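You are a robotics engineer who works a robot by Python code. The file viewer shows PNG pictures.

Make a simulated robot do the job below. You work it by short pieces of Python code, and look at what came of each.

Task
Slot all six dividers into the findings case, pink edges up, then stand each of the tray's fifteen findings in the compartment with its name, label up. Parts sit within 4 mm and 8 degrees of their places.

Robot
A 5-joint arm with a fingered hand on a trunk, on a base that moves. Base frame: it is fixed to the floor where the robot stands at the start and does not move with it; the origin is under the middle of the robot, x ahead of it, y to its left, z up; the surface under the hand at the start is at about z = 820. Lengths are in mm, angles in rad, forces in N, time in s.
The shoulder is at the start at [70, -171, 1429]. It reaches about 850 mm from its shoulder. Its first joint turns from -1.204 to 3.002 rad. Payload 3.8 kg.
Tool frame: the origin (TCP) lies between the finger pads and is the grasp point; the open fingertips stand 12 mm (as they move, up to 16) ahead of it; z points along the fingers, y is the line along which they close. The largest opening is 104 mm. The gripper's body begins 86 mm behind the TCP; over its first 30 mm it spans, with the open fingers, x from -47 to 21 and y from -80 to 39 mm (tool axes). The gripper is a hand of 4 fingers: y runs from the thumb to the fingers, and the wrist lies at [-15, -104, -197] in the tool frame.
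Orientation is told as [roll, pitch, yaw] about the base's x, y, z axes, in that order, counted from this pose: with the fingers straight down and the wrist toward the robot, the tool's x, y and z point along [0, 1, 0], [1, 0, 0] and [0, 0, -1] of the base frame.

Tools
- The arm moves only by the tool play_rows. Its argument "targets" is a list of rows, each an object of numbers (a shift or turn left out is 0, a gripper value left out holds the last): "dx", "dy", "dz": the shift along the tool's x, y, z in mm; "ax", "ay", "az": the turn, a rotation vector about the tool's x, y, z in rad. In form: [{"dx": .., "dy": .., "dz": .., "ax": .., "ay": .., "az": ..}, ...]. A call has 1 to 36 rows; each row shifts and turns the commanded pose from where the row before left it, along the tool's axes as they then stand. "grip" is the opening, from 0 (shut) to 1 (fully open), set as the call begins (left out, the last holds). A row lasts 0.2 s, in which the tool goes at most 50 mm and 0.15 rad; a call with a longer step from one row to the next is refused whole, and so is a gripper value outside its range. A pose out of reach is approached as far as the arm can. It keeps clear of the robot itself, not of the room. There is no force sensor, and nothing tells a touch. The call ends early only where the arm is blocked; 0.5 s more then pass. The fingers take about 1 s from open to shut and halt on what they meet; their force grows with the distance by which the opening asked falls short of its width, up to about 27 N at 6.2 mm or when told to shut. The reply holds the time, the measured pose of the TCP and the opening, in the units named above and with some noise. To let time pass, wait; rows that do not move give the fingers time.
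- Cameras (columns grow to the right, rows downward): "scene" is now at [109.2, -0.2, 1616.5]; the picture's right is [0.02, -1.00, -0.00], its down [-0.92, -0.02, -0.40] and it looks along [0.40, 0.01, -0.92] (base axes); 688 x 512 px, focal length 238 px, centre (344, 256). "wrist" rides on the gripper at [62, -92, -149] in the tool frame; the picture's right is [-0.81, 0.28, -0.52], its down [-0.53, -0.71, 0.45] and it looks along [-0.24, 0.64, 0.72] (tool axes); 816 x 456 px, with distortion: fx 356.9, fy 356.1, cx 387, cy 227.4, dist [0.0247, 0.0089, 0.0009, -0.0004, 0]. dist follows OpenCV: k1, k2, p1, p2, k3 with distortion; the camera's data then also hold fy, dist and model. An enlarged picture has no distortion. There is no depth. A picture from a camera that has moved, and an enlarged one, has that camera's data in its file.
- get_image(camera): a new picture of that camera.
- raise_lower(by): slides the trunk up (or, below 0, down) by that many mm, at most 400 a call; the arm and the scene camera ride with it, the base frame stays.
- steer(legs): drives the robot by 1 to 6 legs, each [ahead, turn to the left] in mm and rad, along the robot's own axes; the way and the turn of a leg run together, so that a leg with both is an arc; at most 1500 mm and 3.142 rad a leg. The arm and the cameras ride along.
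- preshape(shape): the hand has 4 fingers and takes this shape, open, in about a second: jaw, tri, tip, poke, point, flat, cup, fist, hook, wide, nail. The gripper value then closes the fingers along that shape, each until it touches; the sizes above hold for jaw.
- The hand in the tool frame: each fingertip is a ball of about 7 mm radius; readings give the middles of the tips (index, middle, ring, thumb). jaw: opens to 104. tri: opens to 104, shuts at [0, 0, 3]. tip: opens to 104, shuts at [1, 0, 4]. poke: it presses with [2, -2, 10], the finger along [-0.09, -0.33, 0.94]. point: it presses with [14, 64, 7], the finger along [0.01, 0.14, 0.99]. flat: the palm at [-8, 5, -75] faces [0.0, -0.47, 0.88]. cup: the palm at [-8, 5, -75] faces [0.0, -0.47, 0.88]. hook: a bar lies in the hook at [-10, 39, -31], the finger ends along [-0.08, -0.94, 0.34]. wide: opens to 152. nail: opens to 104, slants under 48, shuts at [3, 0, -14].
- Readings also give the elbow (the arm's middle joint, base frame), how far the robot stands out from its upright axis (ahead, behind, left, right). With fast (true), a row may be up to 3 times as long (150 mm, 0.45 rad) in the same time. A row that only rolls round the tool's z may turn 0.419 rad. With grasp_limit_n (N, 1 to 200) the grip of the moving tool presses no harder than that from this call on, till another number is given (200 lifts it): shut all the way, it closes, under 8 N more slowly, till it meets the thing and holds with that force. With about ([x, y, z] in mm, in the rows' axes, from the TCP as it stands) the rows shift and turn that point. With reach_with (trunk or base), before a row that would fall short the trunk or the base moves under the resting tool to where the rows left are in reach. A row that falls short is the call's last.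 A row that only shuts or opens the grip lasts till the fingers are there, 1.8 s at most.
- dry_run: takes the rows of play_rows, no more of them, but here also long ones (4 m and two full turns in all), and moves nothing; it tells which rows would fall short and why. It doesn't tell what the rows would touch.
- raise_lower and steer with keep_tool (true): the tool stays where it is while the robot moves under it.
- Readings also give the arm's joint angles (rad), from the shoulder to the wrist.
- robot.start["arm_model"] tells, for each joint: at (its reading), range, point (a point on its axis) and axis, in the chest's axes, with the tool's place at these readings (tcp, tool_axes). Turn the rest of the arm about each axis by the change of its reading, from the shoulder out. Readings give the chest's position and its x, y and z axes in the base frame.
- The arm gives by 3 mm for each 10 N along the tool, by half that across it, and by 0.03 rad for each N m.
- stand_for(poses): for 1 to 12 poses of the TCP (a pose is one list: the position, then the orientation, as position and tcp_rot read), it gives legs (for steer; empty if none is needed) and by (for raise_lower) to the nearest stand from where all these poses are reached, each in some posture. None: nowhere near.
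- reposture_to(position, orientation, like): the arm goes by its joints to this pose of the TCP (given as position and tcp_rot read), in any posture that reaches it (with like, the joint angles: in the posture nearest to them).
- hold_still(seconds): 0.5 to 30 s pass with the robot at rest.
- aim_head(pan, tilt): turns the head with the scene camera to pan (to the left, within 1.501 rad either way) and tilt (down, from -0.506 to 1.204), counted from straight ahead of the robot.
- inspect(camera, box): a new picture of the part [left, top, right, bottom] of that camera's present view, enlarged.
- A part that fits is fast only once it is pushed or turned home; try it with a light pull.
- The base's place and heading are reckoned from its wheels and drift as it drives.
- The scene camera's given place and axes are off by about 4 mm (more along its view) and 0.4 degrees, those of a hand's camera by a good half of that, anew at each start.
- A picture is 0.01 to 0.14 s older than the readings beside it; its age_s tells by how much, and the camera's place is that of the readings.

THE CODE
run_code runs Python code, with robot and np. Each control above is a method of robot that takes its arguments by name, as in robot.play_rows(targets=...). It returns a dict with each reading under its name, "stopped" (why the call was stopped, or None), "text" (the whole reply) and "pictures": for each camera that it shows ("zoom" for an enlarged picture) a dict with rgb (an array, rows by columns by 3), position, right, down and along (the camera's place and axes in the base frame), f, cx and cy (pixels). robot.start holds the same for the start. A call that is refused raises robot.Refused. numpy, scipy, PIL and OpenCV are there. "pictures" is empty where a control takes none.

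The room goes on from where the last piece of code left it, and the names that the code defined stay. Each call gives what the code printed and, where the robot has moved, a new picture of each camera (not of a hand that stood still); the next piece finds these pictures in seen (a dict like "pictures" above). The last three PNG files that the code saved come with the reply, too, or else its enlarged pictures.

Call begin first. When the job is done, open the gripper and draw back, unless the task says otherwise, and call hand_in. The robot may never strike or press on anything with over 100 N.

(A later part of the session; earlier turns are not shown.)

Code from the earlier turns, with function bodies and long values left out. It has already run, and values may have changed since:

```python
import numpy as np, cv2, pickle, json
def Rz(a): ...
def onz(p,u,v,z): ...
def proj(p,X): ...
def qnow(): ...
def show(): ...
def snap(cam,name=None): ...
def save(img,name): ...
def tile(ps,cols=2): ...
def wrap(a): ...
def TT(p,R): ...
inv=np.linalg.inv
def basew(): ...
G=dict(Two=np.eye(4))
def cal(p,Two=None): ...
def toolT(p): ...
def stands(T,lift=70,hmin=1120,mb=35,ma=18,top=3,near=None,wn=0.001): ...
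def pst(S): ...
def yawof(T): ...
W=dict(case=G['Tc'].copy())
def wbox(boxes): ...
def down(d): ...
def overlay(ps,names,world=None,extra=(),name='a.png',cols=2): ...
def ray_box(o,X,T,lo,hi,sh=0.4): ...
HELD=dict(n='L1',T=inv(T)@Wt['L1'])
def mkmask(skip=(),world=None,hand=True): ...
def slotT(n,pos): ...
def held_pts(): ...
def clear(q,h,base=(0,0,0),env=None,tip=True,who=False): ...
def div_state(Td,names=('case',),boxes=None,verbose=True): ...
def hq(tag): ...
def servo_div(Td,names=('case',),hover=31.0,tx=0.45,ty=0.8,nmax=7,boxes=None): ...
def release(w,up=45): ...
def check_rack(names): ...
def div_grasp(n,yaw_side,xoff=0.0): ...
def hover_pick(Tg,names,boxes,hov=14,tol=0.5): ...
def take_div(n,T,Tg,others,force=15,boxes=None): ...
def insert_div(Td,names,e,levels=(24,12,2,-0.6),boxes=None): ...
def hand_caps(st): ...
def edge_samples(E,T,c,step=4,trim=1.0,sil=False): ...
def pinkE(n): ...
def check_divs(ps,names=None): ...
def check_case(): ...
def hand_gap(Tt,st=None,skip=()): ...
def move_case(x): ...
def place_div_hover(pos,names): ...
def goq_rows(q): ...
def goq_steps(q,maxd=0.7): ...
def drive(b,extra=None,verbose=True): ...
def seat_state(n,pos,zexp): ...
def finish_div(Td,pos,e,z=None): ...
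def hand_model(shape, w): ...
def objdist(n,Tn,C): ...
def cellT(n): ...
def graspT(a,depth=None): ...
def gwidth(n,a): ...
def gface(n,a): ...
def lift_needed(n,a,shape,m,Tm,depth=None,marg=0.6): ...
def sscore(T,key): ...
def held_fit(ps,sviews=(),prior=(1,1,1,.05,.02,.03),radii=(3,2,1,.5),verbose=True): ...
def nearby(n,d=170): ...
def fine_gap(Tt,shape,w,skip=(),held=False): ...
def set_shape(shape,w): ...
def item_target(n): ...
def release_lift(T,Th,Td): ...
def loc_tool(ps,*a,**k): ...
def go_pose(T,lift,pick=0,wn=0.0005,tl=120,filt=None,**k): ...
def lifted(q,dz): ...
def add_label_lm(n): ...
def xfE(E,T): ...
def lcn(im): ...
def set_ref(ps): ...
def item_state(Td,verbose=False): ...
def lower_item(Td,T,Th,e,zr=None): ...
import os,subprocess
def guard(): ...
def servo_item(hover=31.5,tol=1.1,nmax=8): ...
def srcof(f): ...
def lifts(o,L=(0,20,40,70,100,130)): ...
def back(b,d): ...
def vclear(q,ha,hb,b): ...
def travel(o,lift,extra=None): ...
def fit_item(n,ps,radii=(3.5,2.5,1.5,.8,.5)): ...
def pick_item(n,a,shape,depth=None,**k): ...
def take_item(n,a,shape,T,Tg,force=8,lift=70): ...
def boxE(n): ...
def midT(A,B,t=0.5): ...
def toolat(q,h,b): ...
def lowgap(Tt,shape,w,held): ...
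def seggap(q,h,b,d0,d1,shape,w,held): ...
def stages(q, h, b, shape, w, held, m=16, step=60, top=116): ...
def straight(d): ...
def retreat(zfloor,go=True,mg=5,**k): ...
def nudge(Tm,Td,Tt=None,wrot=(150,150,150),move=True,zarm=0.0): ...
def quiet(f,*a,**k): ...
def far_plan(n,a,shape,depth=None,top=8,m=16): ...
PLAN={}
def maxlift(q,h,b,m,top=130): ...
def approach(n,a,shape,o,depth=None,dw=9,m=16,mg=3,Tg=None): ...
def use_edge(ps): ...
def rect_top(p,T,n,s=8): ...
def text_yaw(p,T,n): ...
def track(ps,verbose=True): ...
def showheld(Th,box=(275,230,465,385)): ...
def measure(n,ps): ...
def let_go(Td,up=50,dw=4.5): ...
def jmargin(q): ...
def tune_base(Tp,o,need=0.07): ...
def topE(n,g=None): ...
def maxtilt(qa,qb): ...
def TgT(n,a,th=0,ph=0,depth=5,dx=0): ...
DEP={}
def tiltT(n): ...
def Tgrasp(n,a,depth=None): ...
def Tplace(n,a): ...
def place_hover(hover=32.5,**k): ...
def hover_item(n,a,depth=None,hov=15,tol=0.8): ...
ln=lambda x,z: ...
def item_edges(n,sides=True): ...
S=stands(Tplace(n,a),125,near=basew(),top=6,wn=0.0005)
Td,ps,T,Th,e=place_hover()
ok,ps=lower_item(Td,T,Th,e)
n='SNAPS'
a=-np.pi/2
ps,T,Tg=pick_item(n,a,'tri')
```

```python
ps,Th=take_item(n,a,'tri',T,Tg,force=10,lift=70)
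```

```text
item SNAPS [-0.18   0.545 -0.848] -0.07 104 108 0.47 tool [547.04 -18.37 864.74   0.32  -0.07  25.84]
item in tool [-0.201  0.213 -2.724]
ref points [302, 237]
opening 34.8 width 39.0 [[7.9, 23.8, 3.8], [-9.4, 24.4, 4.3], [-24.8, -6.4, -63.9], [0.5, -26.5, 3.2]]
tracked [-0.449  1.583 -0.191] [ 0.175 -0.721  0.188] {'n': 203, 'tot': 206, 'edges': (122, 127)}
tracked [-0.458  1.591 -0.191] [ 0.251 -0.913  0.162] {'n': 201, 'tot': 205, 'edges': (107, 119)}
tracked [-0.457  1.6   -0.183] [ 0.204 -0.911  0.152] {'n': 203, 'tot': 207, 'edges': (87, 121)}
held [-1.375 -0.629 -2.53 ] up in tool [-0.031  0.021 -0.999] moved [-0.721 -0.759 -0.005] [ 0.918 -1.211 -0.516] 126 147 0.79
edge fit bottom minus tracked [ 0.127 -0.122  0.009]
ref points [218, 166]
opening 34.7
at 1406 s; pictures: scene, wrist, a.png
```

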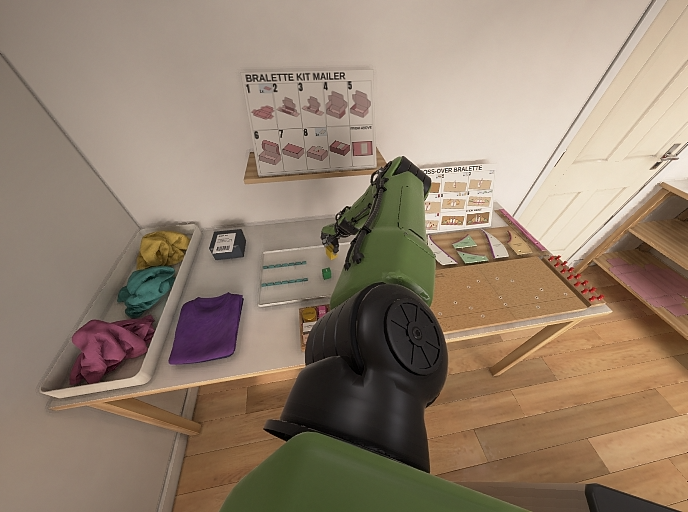

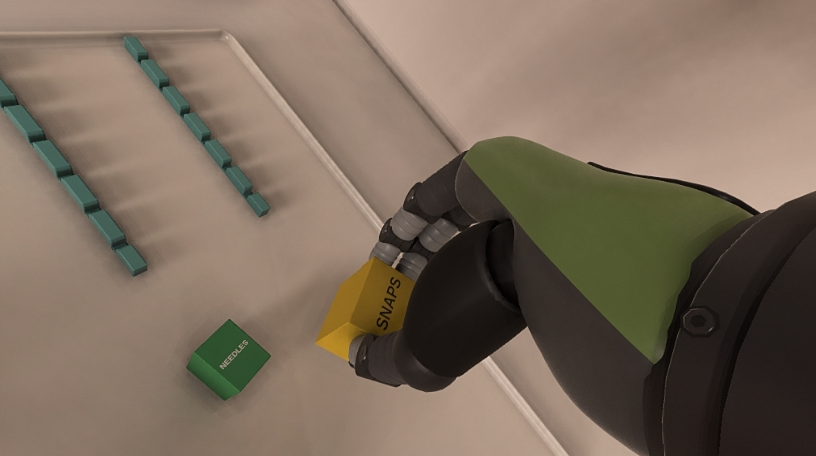

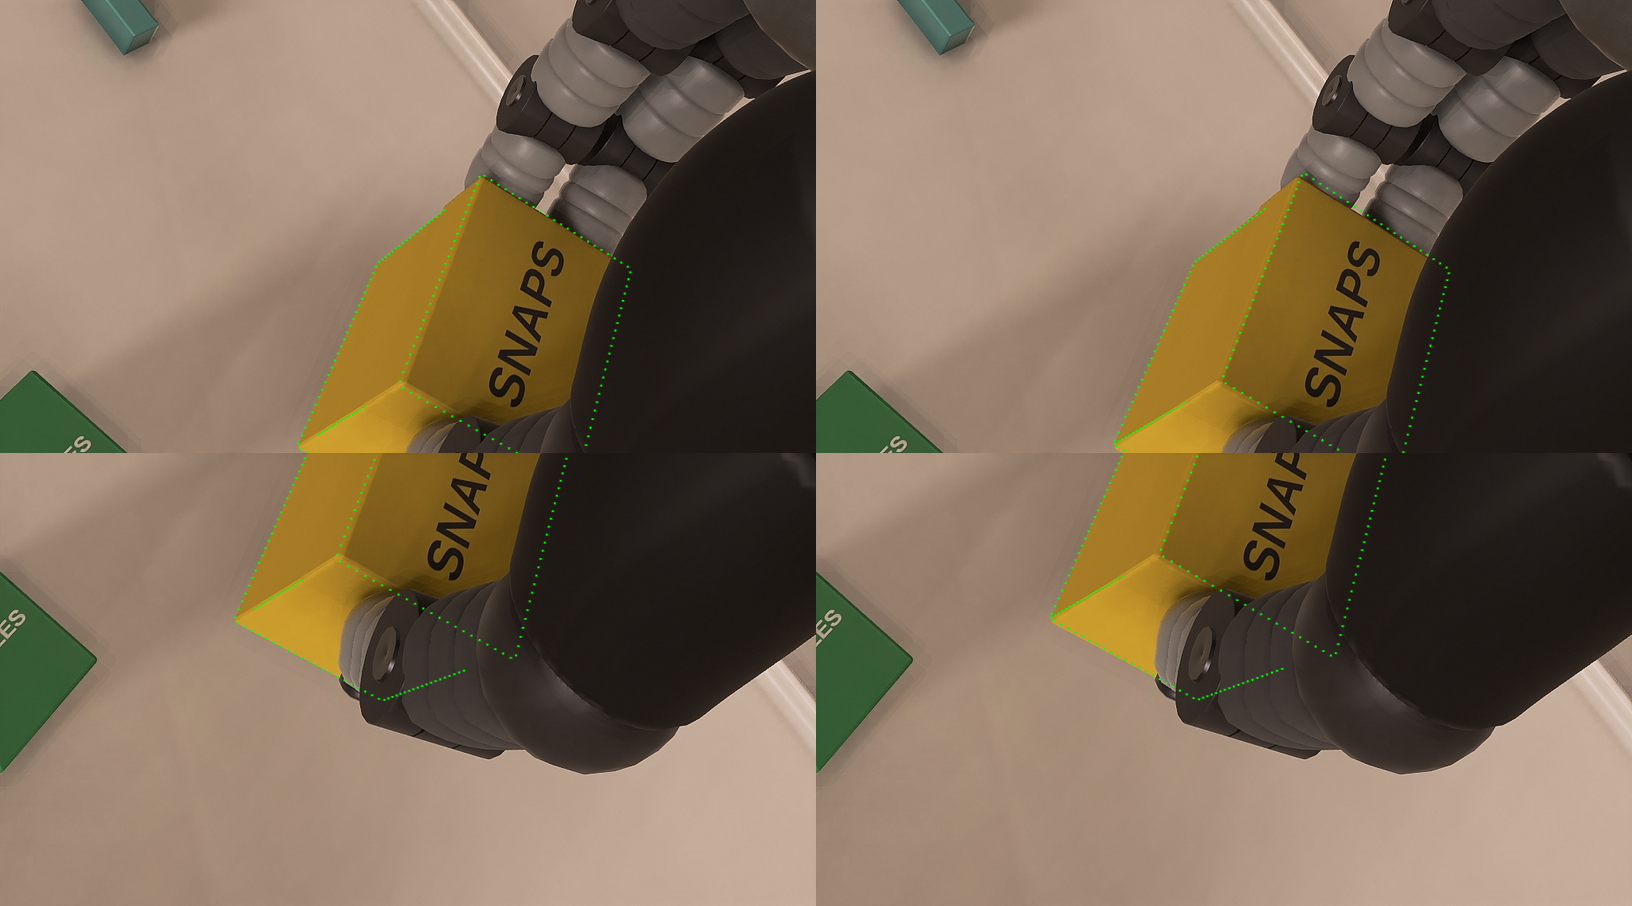

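```python
down(-50)
S=stands(Tplace(n,a),125,near=basew(),top=8,wn=0.0005);pst(S);tl_=[round(maxtilt(qnow(),o['q'])) for o in S];print(tl_)
k=int(np.argmax([o['score']-0.01*t for o,t in zip(S,tl_)]))
Td,ps,T,Th,e=place_hover(pick=k);showheld(Th);show()
```

```text
b [ 80. 310.] -7 q [-0.63  0.79  2.32 -1.75  1.89] h 1311 score 2.22 arm 139 base 95 self 83 room 3.1 dh 16 dq 0.07
  b [-521.  -67.] 65 q [ 0.78  0.95  0.31 -1.55  1.85] h 1260 score 2.20 arm 139 base 294 self 179 room 2.8 dh 35 dq 0.10
  b [-523.   58.] 56 q [ 0.76  0.96  0.34 -1.48  1.72] h 1255 score 2.16 arm 139 base 298 self 178 room 2.8 dh 38 dq 0.10
  b [-453.  327.] 35 q [ 0.76  0.96  0.34 -1.26  1.43] h 1255 score 2.12 arm 139 base 141 self 178 room 2.9 dh 37 dq 0.09
  b [-477. -246.] 75 q [ 0.8   0.87  0.32 -1.68  2.06] h 1275 score 2.10 arm 139 base 342 self 181 room 2.6 dh 34 dq 0.10
  b [ 37. 251.] 8 q [-0.75  0.75  2.35 -1.83  2.16] h 1323 score 2.09 arm 139 base 142 self 75 room 2.3 dh 17 dq 0.07
  b [-494.  161.] 46 q [ 0.69  0.89  0.41 -1.4   1.66] h 1284 score 2.08 arm 139 base 325 self 175 room 2.4 dh 33 dq 0.09
  b [-412. -361.] 81 q [ 0.82  0.77  0.32 -1.74  2.24] h 1299 score 1.98 arm 139 base 413 self 183 room 2.1 dh 29 dq 0.10
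[6, 37, 36, 35, 37, 5, 33, 37]
  b [ 80. 310.] -7 q [-0.63  0.79  2.32 -1.75  1.89] h 1311 score 2.22 arm 139 base 95 self 83 room 3.1 dh 16 dq 0.07
legs [[0.0, -0.18], [384.174, 0.0], [0.0, -1.078], [70.0, 0.0]]
base [ 90.043 323.127  -0.132] wanted [ 79.67  310.333  -0.123]
loc {'ship': 3, 'pat': 6, 'cork': 25} rms 0.12 dn [ 0.001 -0.023 -0.108  0.216  0.04  -0.024] base [ 85.196 314.816  -0.149]
track [-0.372  0.271 -0.123] [0.204 0.882 0.65 ] {'n': 187, 'tot': 203, 'edges': (109, 147)}
ik q [-0.606  0.797  2.349 -1.792  1.863] h 1298.2 ep [-0. -0.  0.] er [ 0.001  0.    -0.   ] clear (150.01770528604433, 'cork', 18)
track [ 0.026  0.29  -0.218] [0.04  0.193 0.591] {'n': 186, 'tot': 196, 'edges': (84, 150)}
ERR bottom [-0.184  1.138 55.961] max xy [0.547 1.509] rot [-0.684 -0.632 -0.221] cam 999
nudge ep [  0.342  -1.135 -55.961] ew [0.684 0.632 0.221] dq [ 0.009 -0.017 -0.031  0.021 -0.024] arm dz -8.4 left [0.14  0.037 0.004]
track [ 0.309  0.318 -0.33 ] [-0.203  0.336 -0.201] {'n': 185, 'tot': 188, 'edges': (97, 139)}
ERR bottom [ 1.087 -1.103 31.349] max xy [1.344 1.264] rot [-0.486  0.119 -0.589] cam 794
nudge ep [ -1.032   1.081 -31.351] ew [ 0.486 -0.119  0.589] dq [-0.01  -0.001 -0.008  0.024 -0.002] arm dz -4.2 left [ 0.074 -0.029  0.013]
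track [ 0.299  0.304 -0.352] [-0.245  0.341 -0.178] {'n': 185, 'tot': 190, 'edges': (87, 141)}
ERR bottom [-0.413  0.229 30.991] max xy [0.464 0.334] rot [-0.14   0.048 -0.152] cam 951
t 1427.6 p [246.8, -89.5, 898.4] rpy [-0.01, 0.0, -1.528] open 34.1 q [-0.604  0.778  2.311 -1.749  1.836] h 1343.4 base [52.3, 328.6, -0.135]
at 1428 s; pictures: scene, wrist, a.png
```

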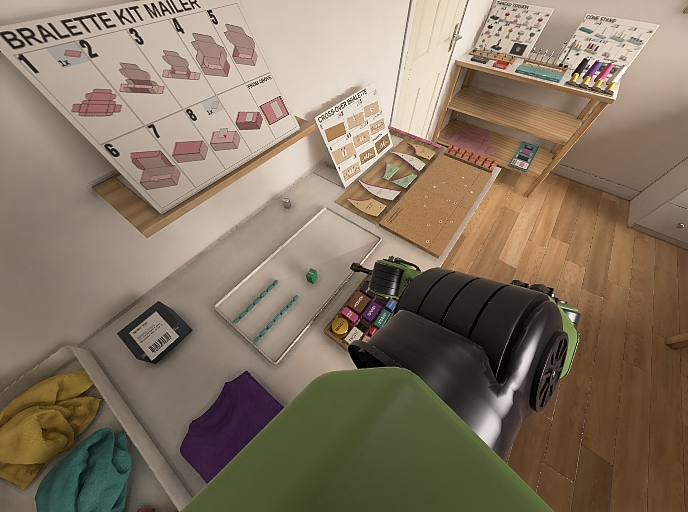

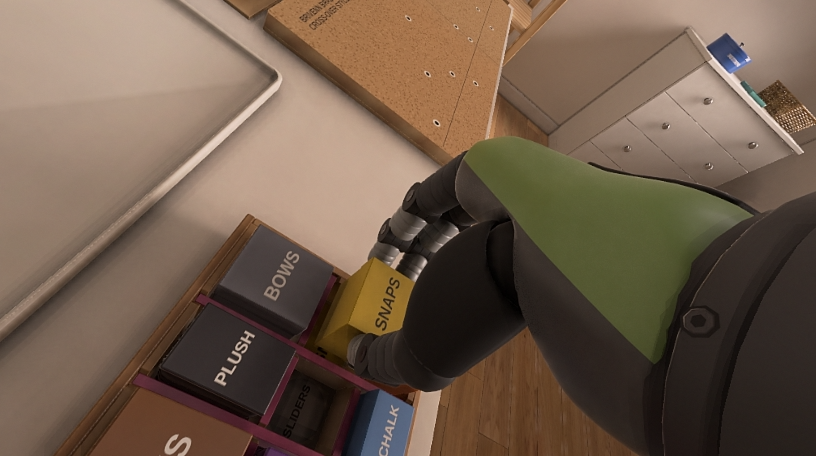

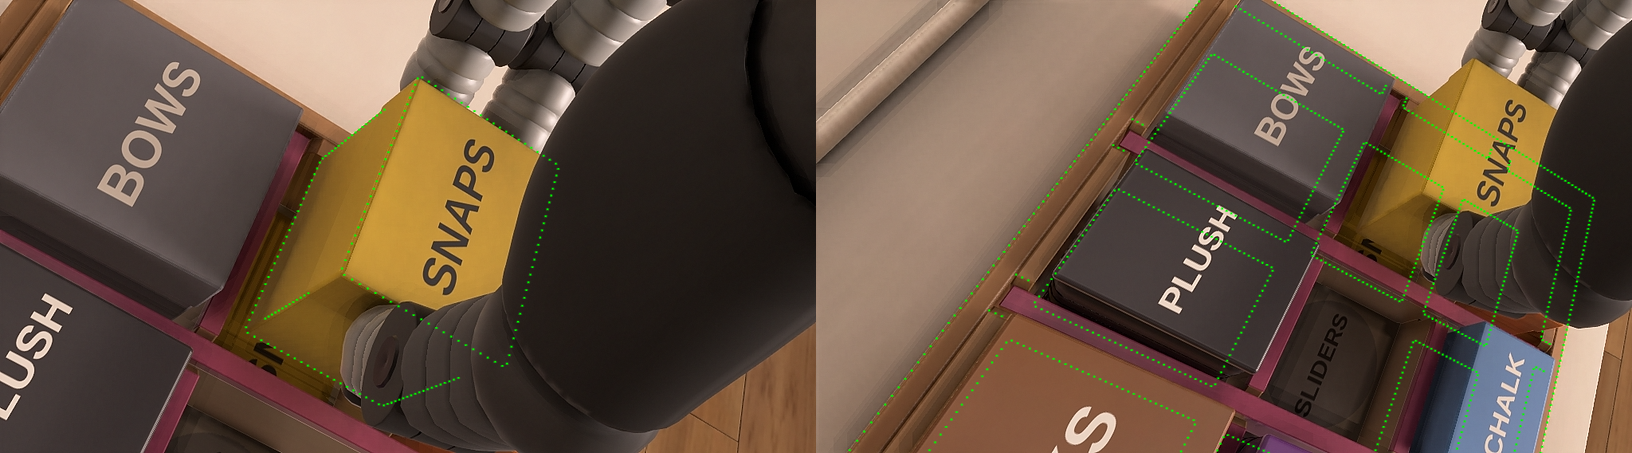

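```python
ok,ps=lower_item(Td,T,Th,e);print(ok)
if ok: ps=let_go(Td)
else: save(tile([ps[2],ps[3]]),'a.png')
def rel_h(m,a_,shape,dep,dw=4.5,dx=0):
    T0=cellT(m)@graspT(a_,dep)@TT([dx,0,0],np.eye(3));w=gwidth(m,a_)
    for z in np.arange(0,25,.5):
        Tz=T0.copy();Tz[2,3]+=z;g=min(fine_gap(Tz,shape,w+dw,skip=[m])[0],fine_gap(Tz,shape,w-2,skip=[m])[0])
        if g[0]>0.5: return z,g
for m,AA in (('NEEDLES',(0,90,180,-90)),('SLIDERS',(-180,-150,-135,-120,-90,-45,45,135))):
    for aa in AA:
        a_=np.radians(aa);print(m,aa,'pick yaw',round(np.degrees(wrap(yawof(W[m])+a_))),[(sh,rel_h(m,a_,sh,3.5)) for sh in ('tri','tip')])
```

```text
release height 3.0
track [ 0.323  0.336 -0.298] [-0.221  0.291 -0.233] {'n': 185, 'tot': 190, 'edges': (98, 141)}
ERR bottom [-0.342 -0.136 21.736] max xy [0.428 0.205] rot [-0.227  0.027 -0.254] cam 897
track [ 0.178  0.14  -0.607] [-0.542  0.009 -0.152] {'n': 185, 'tot': 190, 'edges': (37, 78)}
ERR bottom [-0.675 -0.958  6.042] max xy [0.773 1.017] rot [-0.572 -0.057 -0.212] cam 715
True
SNAPS in its cell: off [-0.406 -0.121] 0.4 132 132 0.14
NEEDLES 0 pick yaw 104 [('tri', (np.float64(13.5), (0.9, 'FOLD'))), ('tip', (np.float64(13.5), (0.9, 'FOLD')))]
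NEEDLES 90 pick yaw -166 [('tri', (np.float64(13.5), (0.9, 'PICOT'))), ('tip', (np.float64(13.5), (0.9, 'PICOT')))]
NEEDLES 180 pick yaw -76 [('tri', (np.float64(13.5), (0.9, 'THREAD'))), ('tip', (np.float64(13.5), (0.9, 'THREAD')))]
NEEDLES -90 pick yaw 14 [('tri', (np.float64(13.5), (0.9, 'BAND'))), ('tip', (np.float64(13.5), (0.9, 'BAND')))]
SLIDERS -180 pick yaw -50 [('tri', (np.float64(13.5), (0.9, 'CHALK'))), ('tip', (np.float64(13.5), (0.9, 'CHALK')))]
SLIDERS -150 pick yaw -20 [('tri', (np.float64(13.5), (0.9, 'CHALK'))), ('tip', (np.float64(13.5), (0.9, 'CHALK')))]
SLIDERS -135 pick yaw -5 [('tri', (np.float64(13.5), (0.9, 'CHALK'))), ('tip', (np.float64(8.5), (0.6, 'CHALK')))]
SLIDERS -120 pick yaw 10 [('tri', (np.float64(13.5), (0.9, 'SNAPS'))), ('tip', (np.float64(13.5), (0.9, 'SNAPS')))]
SLIDERS -90 pick yaw 40 [('tri', (np.float64(13.5), (0.9, 'SNAPS'))), ('tip', (np.float64(13.5), (0.9, 'SNAPS')))]
SLIDERS -45 pick yaw 85 [('tri', (np.float64(13.5), (0.9, 'PLUSH'))), ('tip', (np.float64(9.5), (0.7, 'CHALK')))]
SLIDERS 45 pick yaw 175 [('tri', (np.float64(13.5), (0.9, 'BAND'))), ('tip', (np.float64(9.5), (0.7, 'CHALK')))]
SLIDERS 135 pick yaw -95 [('tri', (np.float64(13.5), (0.9, 'BAND'))), ('tip', (np.float64(9.5), (0.8, 'CHALK')))]
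at 1435 s; pictures: scene, wrist, a.png
```

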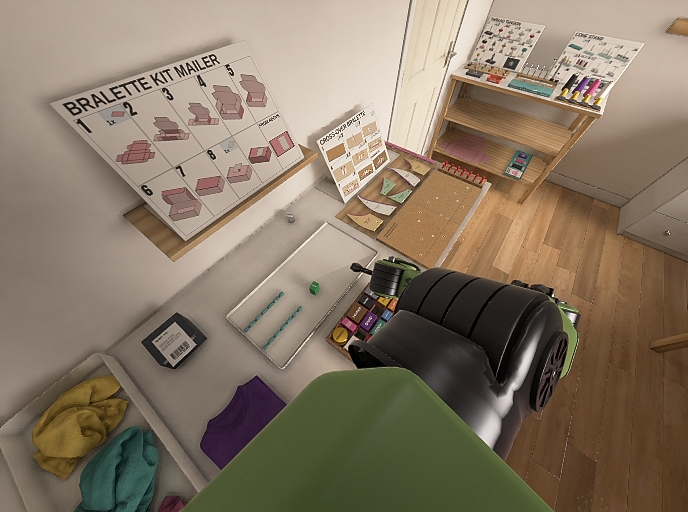

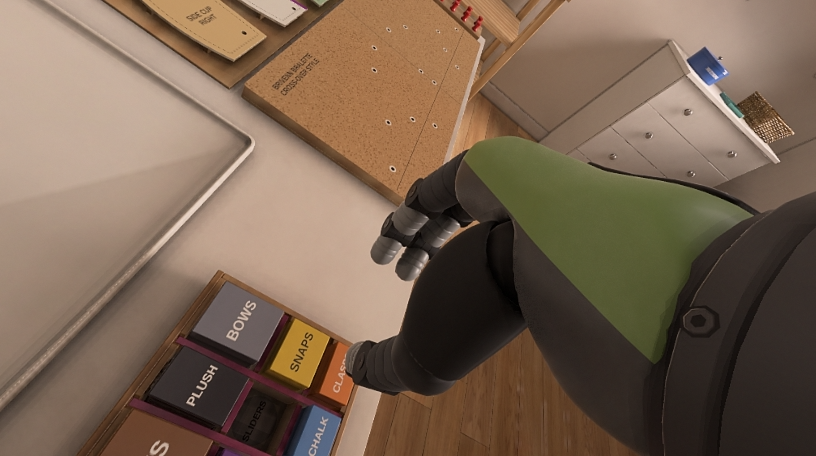

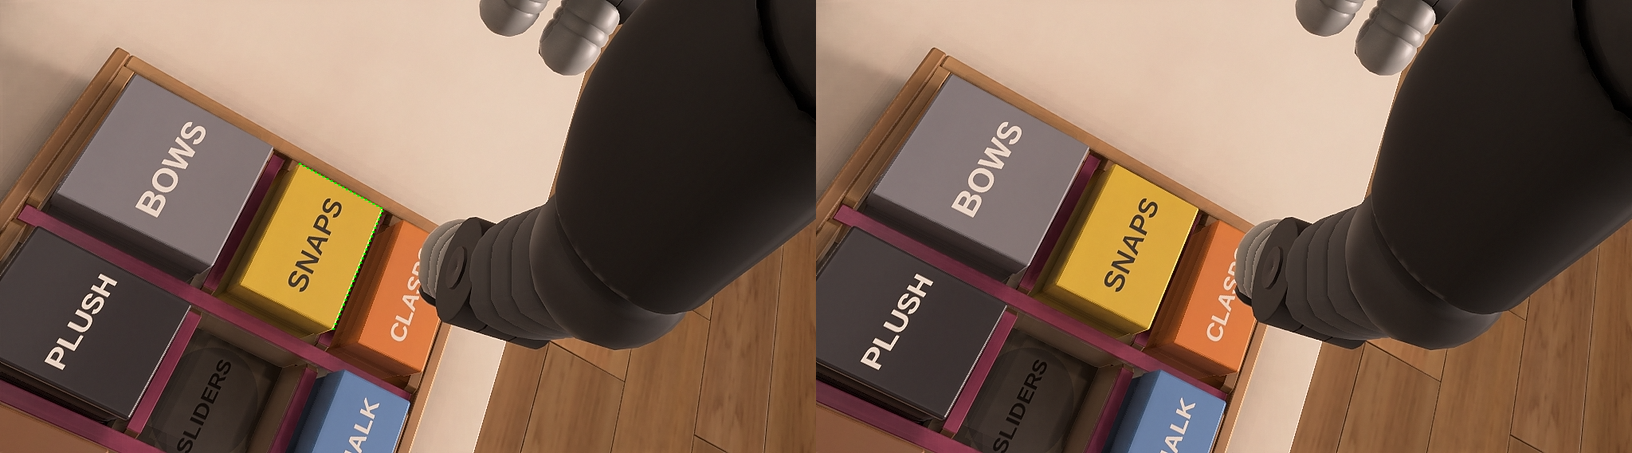

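```python
x,info=check_case()
if info['n']>300: move_case(x)
n='NEEDLES';a=-np.pi/2;DEP[n]=3.6
ps,T,Tg=pick_item(n,a,'tri')
print(fine_gap(Tg,'tri',gwidth(n,a)+9),lowgap(Tg,'tri',32,False))
```

```text
loc {'ship': 3, 'pat': 7, 'cork': 23} rms 0.13 dn [ 0.    -0.072 -0.351  0.54   0.154 -0.098] base [ 84.478 315.964  -0.149]
case shift [0.839 0.329 0.001] 56 69
NEEDLES grasp [508.08  71.56 868.09   0.     0.    13.64] gaps [(3.9, 'NEEDLES'), (121.6, 'case'), (127.0, 'S3')]
  b [ 62. 317.] 17 q [-0.93  1.64  2.16 -0.63  1.68] h 1282 score 2.79 arm 140 base 92 self 161 room 6.9 dh 11 dq 0.08
legs [[0.0, 0.094], [-22.703, 0.0], [0.0, 0.354]]
base [ 62.378 316.13    0.295] wanted [ 61.503 316.814   0.299]
loc {'ship': 3, 'cork': 3} rms 0.10 dn [ 0.    -0.02  -0.077  0.081  0.029 -0.02 ] base [ 62.884 315.591   0.303]
ik q [-0.928  1.624  2.168 -0.636  1.676] h 1283.4 ep [ 0.  0. -0.] er [0. 0. 0.] clear (190.07943466599338, 'cloth', 12)
item NEEDLES [-2.109 -0.009  0.012] 0.15 7 8 1.15 tool [509.17  70.08 903.34  -0.05   0.06  13.97]
item NEEDLES [-3.454  0.019  0.084] 0.52 12 14 0.58 tool [507.15  70.28 883.61  -0.08   0.16  13.99]
nudge ep [  2.248  -4.125 -15.433] ew [-0.162  0.083 -0.322] dq [ 0.004 -0.014 -0.021  0.025 -0.018] arm dz -2.8 left [-0.007  0.006 -0.005]
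item NEEDLES [-2.597 -0.033  0.037] 0.71 12 12 0.32 tool [509.    67.05 881.53  -0.08   0.21  14.  ]
nudge ep [  1.07   -3.407 -13.398] ew [-0.209  0.075 -1.029] dq [ 0.005 -0.021 -0.021  0.033 -0.035] arm dz -3.4 left [-0.013  0.007 -0.008]
item NEEDLES [ 0.007 -2.446  0.026] 0.19 0 0 9 tool [512.9   63.44 881.84   0.28  -0.35  15.06]
[(3.9, 'NEEDLES'), (125.7, 'case'), (131.1, 'S3')] (16.3, 'rack')
at 1450 s; pictures: scene, wrist, b.png
```

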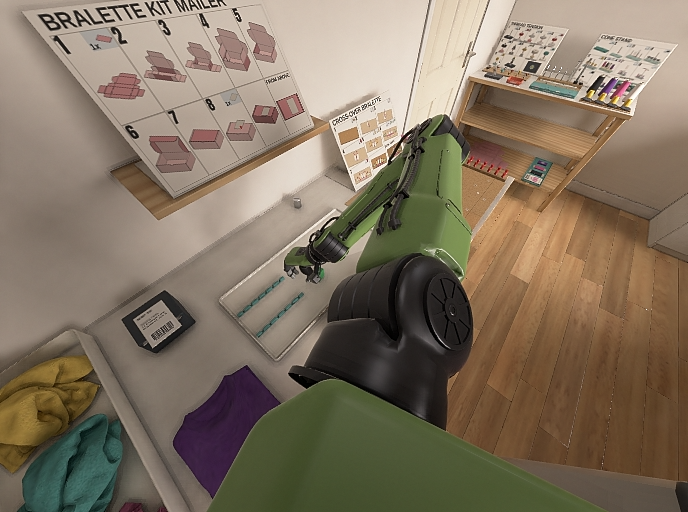

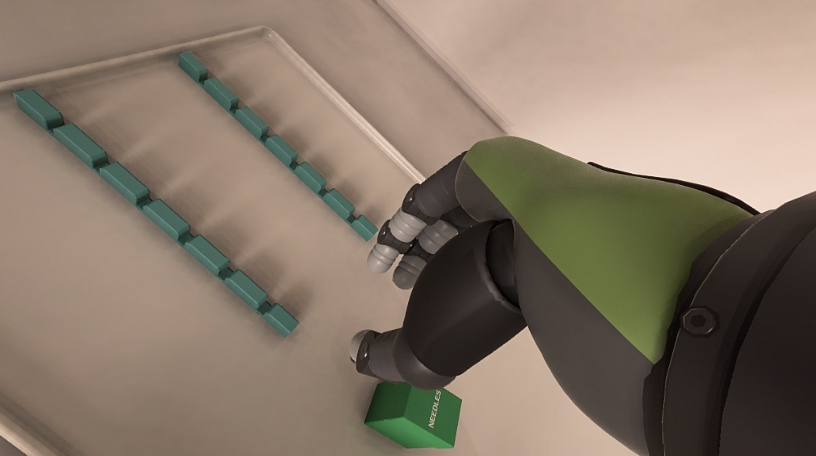

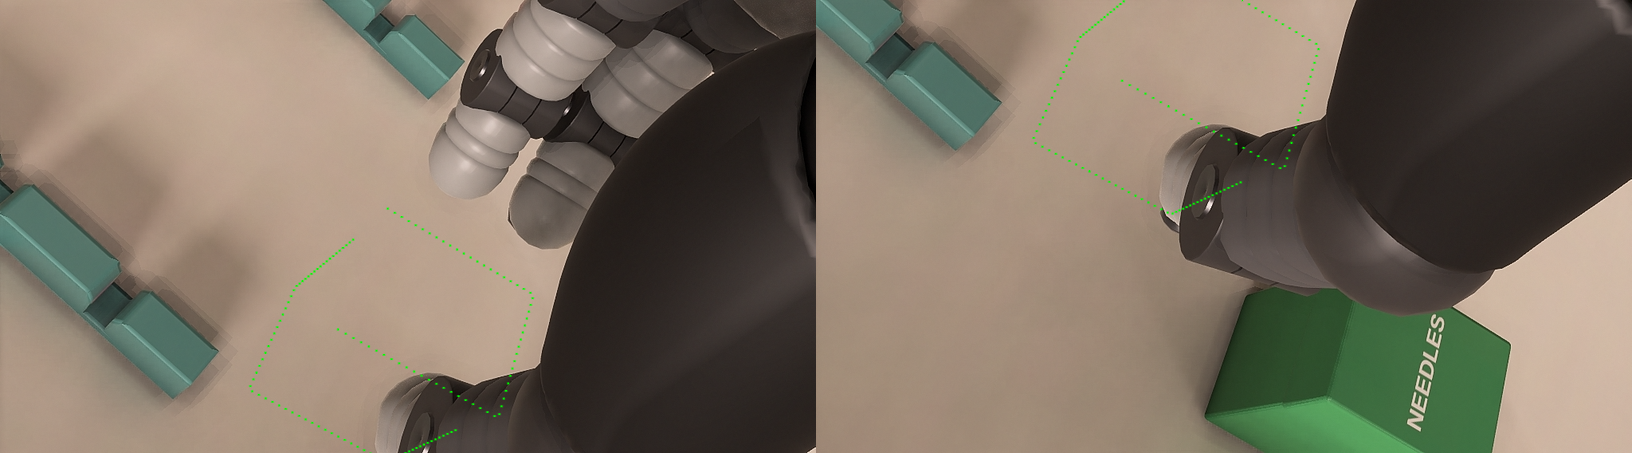

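```python
down(-45)
b0=snap('wrist');b0['Two']=G['Two'].copy()
ps=wbox([[260,290,540,446]]);save(ps[0]['rgb'],'a.png')
p0=robot.start['pictures']['scene']
im=p0['rgb'].astype(float);m=(im[...,1]>im[...,0]*1.5)&(im[...,1]>im[...,2]*1.3)
for X in ([508,71.6,850],[485,20,850]): print(X,proj(p0,np.array([X],float)))
u,v=proj(p0,np.array([[500,30,850.]]))[0];u,v=int(u),int(v)
save(cv2.resize(p0['rgb'][v-40:v+40,u-60:u+60],None,fx=7,fy=7,interpolation=cv2.INTER_CUBIC),'b.png');print(u-60,v-40)
print(subprocess.run('ls /workdir/pics | head -30',shell=True,capture_output=True,text=True).stdout)
```

```text
[508, 71.6, 850] [[326.595 238.483]]
[485, 20, 850] [[340.679 244.477]]
278 200
at 1451 s; pictures: scene, wrist, a.png, b.png
```

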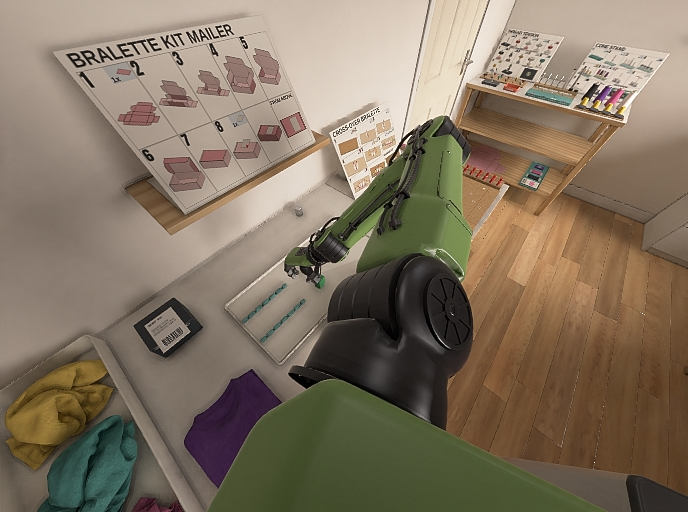

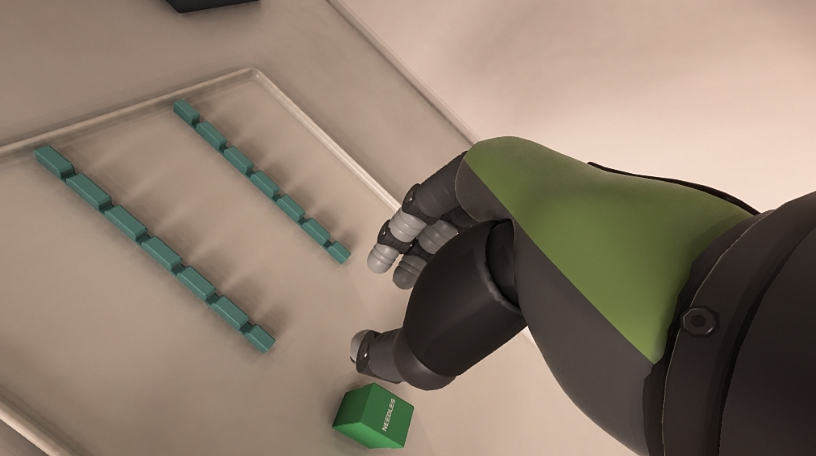

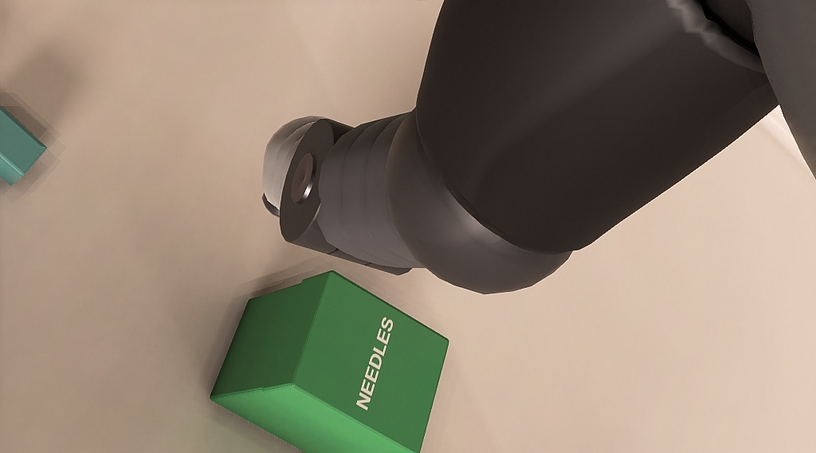

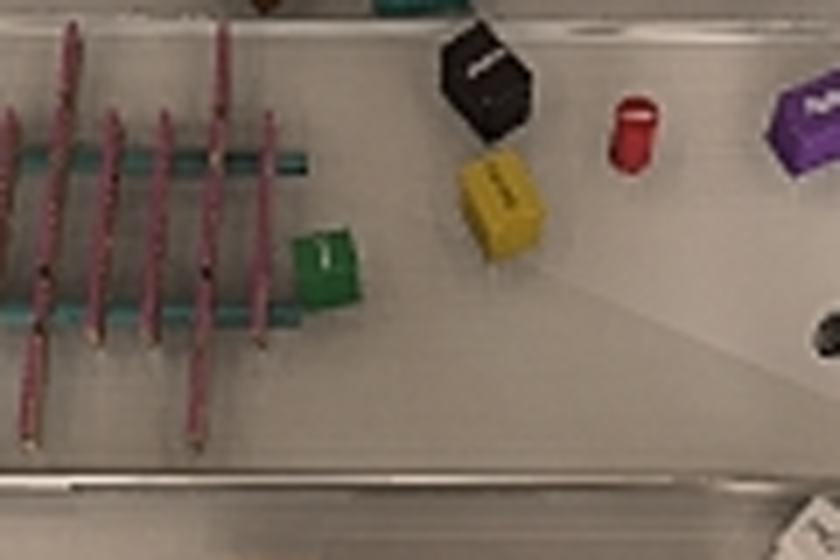

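```python
c=cal(ps[0]);zt=W[n][2,3]+0.9
P=np.array([onz(c,u,v,zt) for u,v in ((332,271),(448,341),(293,383))]);print(P,np.linalg.norm(P[0]-P[1]),np.linalg.norm(P[0]-P[2]))
ctr=(P[1]+P[2])/2;ex=(P[0]-P[1]);W[n]=TT([ctr[0],ctr[1],W[n][2,3]],Rz(np.arctan2(ex[1],ex[0])))
T=fit_item(n,ps);print(W[n][:3,3],np.degrees(yawof(W[n])));overlay(ps,[n],cols=1)
save(rect_top(ps[0],W[n],n)[0],'c.png')
print(subprocess.run('ls /workdir/runs/start0/pics | wc -l; ls /workdir/runs/start0/pics | sort -n | head -12; ls /workdir/runs/start0/pics | sort -n| tail -5',shell=True,capture_output=True,text=True).stdout)
```

```text
[[504.664  23.843 869.093]
 [510.874  -6.631 869.093]
 [482.547  19.108 869.093]] 31.100223399187975 22.6180947884654
item NEEDLES [0.301 0.497 0.316] 0.18 86 86 0.47 tool [512.28  61.29 927.69   0.29  -0.26  14.94]
[496.164   6.434 868.193] 101.6932021996604
4046
000_scene.json
000_scene.png
000_wrist.json
000_wrist.png
001_scene.json
001_scene.png
001_wrist.json
001_wrist.png
002_zoom.json
002_zoom.png
003_zoom.json
003_zoom.png
2987_zoom.png
2988_scene.json
2988_scene.png
2988_wrist.json
2988_wrist.png
at 1451 s; pictures: a.png, c.png
```

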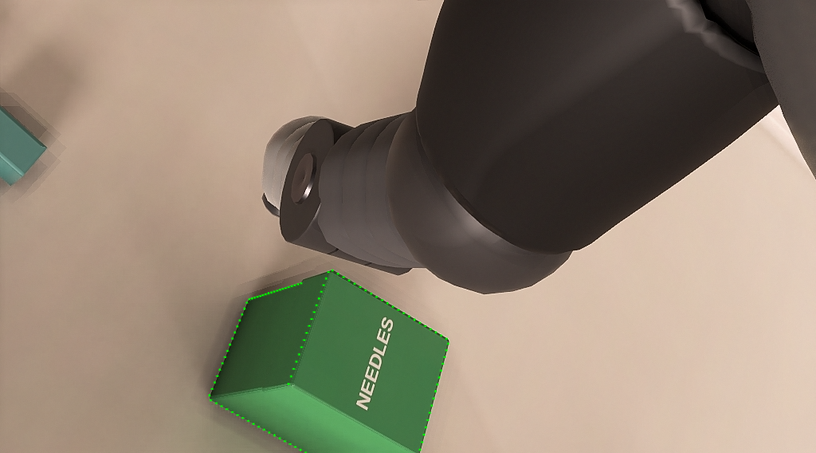

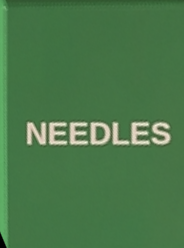

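```python
import glob,json
from PIL import Image
fs=sorted(glob.glob('/workdir/runs/start0/pics/*_scene.json'),key=lambda f:int(os.path.basename(f).split('_')[0]));print(len(fs));print(json.load(open(fs[5])))
fs=[f for f in fs if int(os.path.basename(f).split('_')[0])<1500];print(len(fs))
tiles=[]
for f in fs[::max(1,len(fs)//32)][:32]:
    j=json.load(open(f));im=np.array(Image.open(f[:-5]+'.png').convert('RGB'))
    try:
        p=dict(position=np.array(j['position'],float),right=np.array(j['right']),down=np.array(j['down']),along=np.array(j['along']),f=j['f'],cx=j['cx'],cy=j['cy'],rgb=im)
        u,v=proj(p,np.array([[510,60,850.]]))[0]
    except Exception as ex: print(ex);break
    t=cv2.resize(cv2.getRectSubPix(im,(66,56),(float(u),float(v))),None,fx=3,fy=3,interpolation=cv2.INTER_CUBIC);cv2.putText(t,os.path.basename(f).split('_')[0],(3,15),0,.5,(255,0,0),1);tiles.append(t)
while len(tiles)%8: tiles.append(tiles[0]*0)
save(np.vstack([np.hstack(tiles[i:i+8]) for i in range(0,len(tiles),8)]),'a.png')
```

```text
220
{'position': [56.9, -95.6, 1696.5], 'right': [-0.9973, -0.073, 0.0], 'down': [-0.0146, 0.2002, -0.9796], 'along': [0.0716, -0.977, -0.2008], 'f': 238.4, 'cx': 344.0, 'cy': 256.0, 'age_s': 0.106}
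124
at 1451 s; pictures: a.png
```

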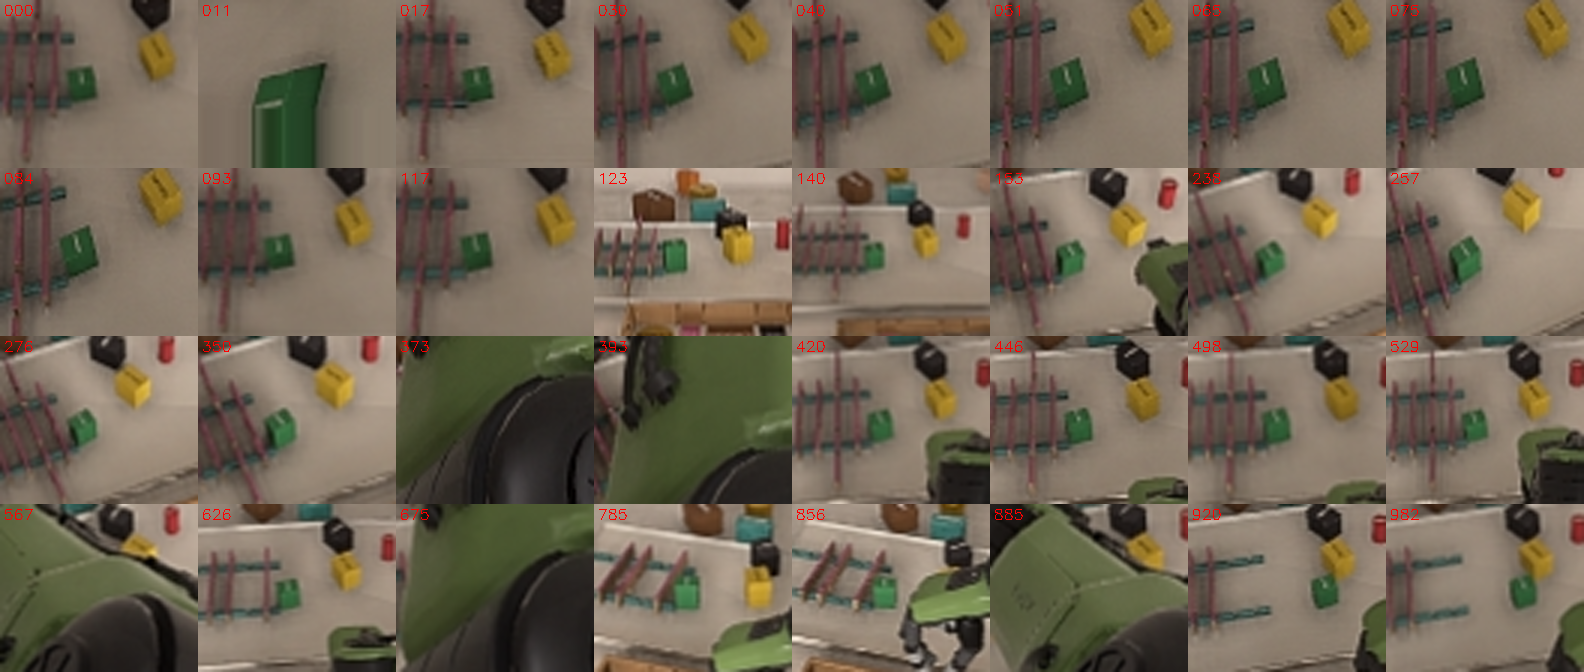

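```python
fs=sorted(glob.glob('/workdir/runs/start0/pics/*.png'),key=lambda f:int(os.path.basename(f).split('_')[0]))
fs=[f for f in fs if 856<=int(os.path.basename(f).split('_')[0])<=921];print([os.path.basename(f)[:-4] for f in fs])
fs=[f for f in fs if 'wrist' in f or ('zoom' in f and Image.open(f).size[0]==816)][:20];tiles=[]
for f in fs:
    t=cv2.resize(np.array(Image.open(f).convert('RGB')),(408,228),interpolation=cv2.INTER_AREA);cv2.putText(t,os.path.basename(f)[:-4],(3,15),0,.5,(255,0,0),1);tiles.append(t)
while len(tiles)%4: tiles.append(tiles[0]*0)
save(np.vstack([np.hstack(tiles[i:i+4]) for i in range(0,len(tiles),4)]),'a.png')
```

```text
['856_wrist', '856_scene', '857_scene', '858_zoom', '859_zoom', '860_zoom', '861_zoom', '862_zoom', '870_scene', '871_zoom', '872_zoom', '873_zoom', '874_zoom', '875_zoom', '878_zoom', '879_zoom', '883_zoom', '884_zoom', '885_scene', '885_wrist', '887_zoom', '888_zoom', '892_zoom', '893_zoom', '894_zoom', '896_zoom', '897_zoom', '898_zoom', '904_wrist', '904_scene', '911_scene', '912_zoom', '913_zoom', '914_zoom', '915_zoom', '916_zoom', '917_zoom', '918_zoom', '919_zoom', '920_scene', '920_wrist']
at 1451 s; pictures: a.png
```

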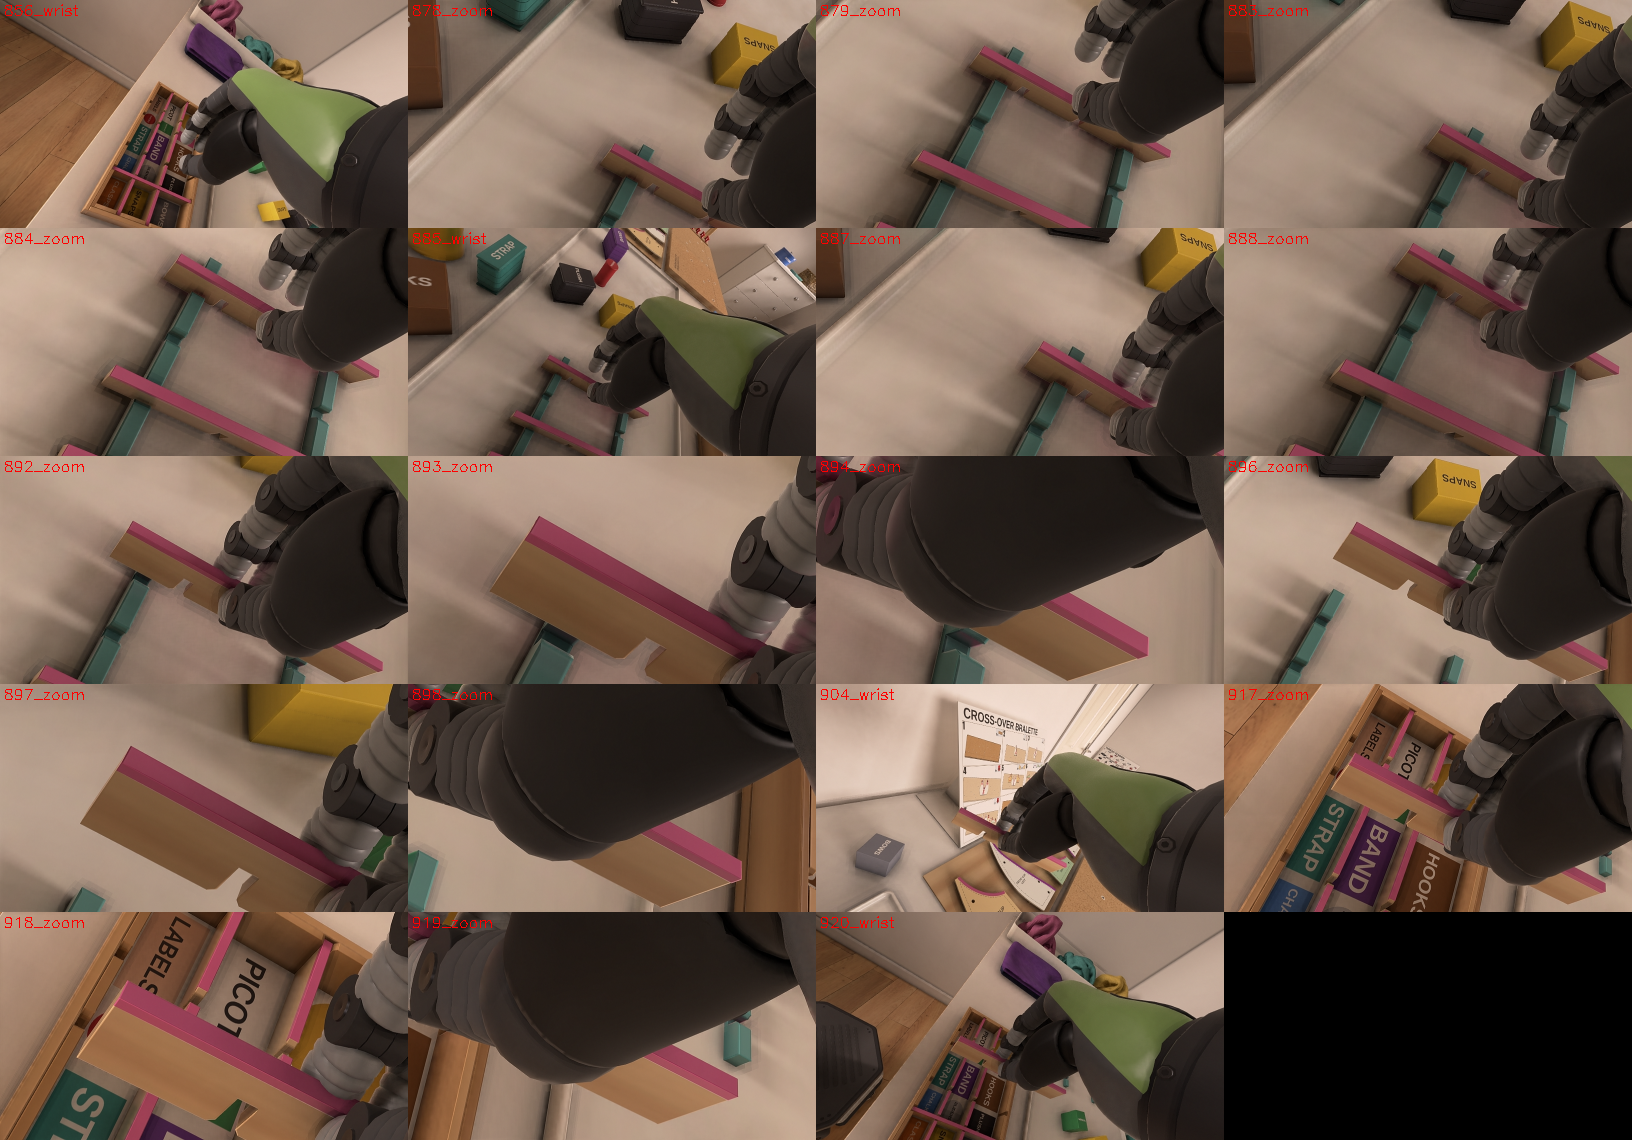

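```python
s=open('/workdir/lib18.py').read();i=s.rindex('def fit_item');j=s.index('\ndef ',i);t=s[i:j].replace("    z=W[n][2,3];","    if info['n']<30: raise RuntimeError('item not seen')\n    z=W[n][2,3];")
open('/workdir/lib20.py','a').write('\n'+t+'\n');exec(t)
down(-60)
ps,T,Tg=pick_item(n,a,'tri')
print(fine_gap(Tg,'tri',gwidth(n,a)+9),lowgap(Tg,'tri',32,False))
```

```text
NEEDLES grasp [496.16   6.43 868.09   0.     0.    11.69] gaps [(3.9, 'NEEDLES'), (109.7, 'case'), (113.7, 'HOOKS')]
  b [ 16. 327.] 17 q [-0.93  1.61  1.88 -0.36  1.68] h 1306 score 2.89 arm 140 base 100 self 160 room 5.6 dh 10 dq 0.06
legs [[0.0, -0.234], [-114.749, 0.0], [0.0, 0.22], [70.0, 0.0]]
base [ 13.594 328.712   0.296] wanted [ 15.906 327.241   0.289]
loc {'ship': 3, 'cork': 1} rms 0.13 dn [ 0.     0.002  0.     0.     0.044 -0.031] base [ 15.807 328.31    0.296]
ik q [-0.928  1.585  1.873 -0.357  1.658] h 1310.1 ep [ 0.  0. -0.] er [ 0. -0.  0.] clear (225.16509230123972, 'shelf', 14)
item NEEDLES [1.362 1.864 0.934] 0.1 140 140 0.22 tool [494.72   6.12 904.15   0.02   0.07  11.93]
nudge ep [ -0.656   1.267 -35.119] ew [-0.07  -0.018  0.14 ] dq [ 0.001 -0.002  0.006 -0.008 -0.001] arm dz 0.2 left [-0.001 -0.001  0.001]
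item NEEDLES [-0.028 -0.58   0.244] 0.02 127 133 0.19 tool [494.97   7.8  883.52  -0.05   0.13  11.86]
[(3.9, 'NEEDLES'), (108.3, 'case'), (112.4, 'HOOKS')] (18.5, 'tray')
at 1464 s; pictures: scene, wrist, b.png
```

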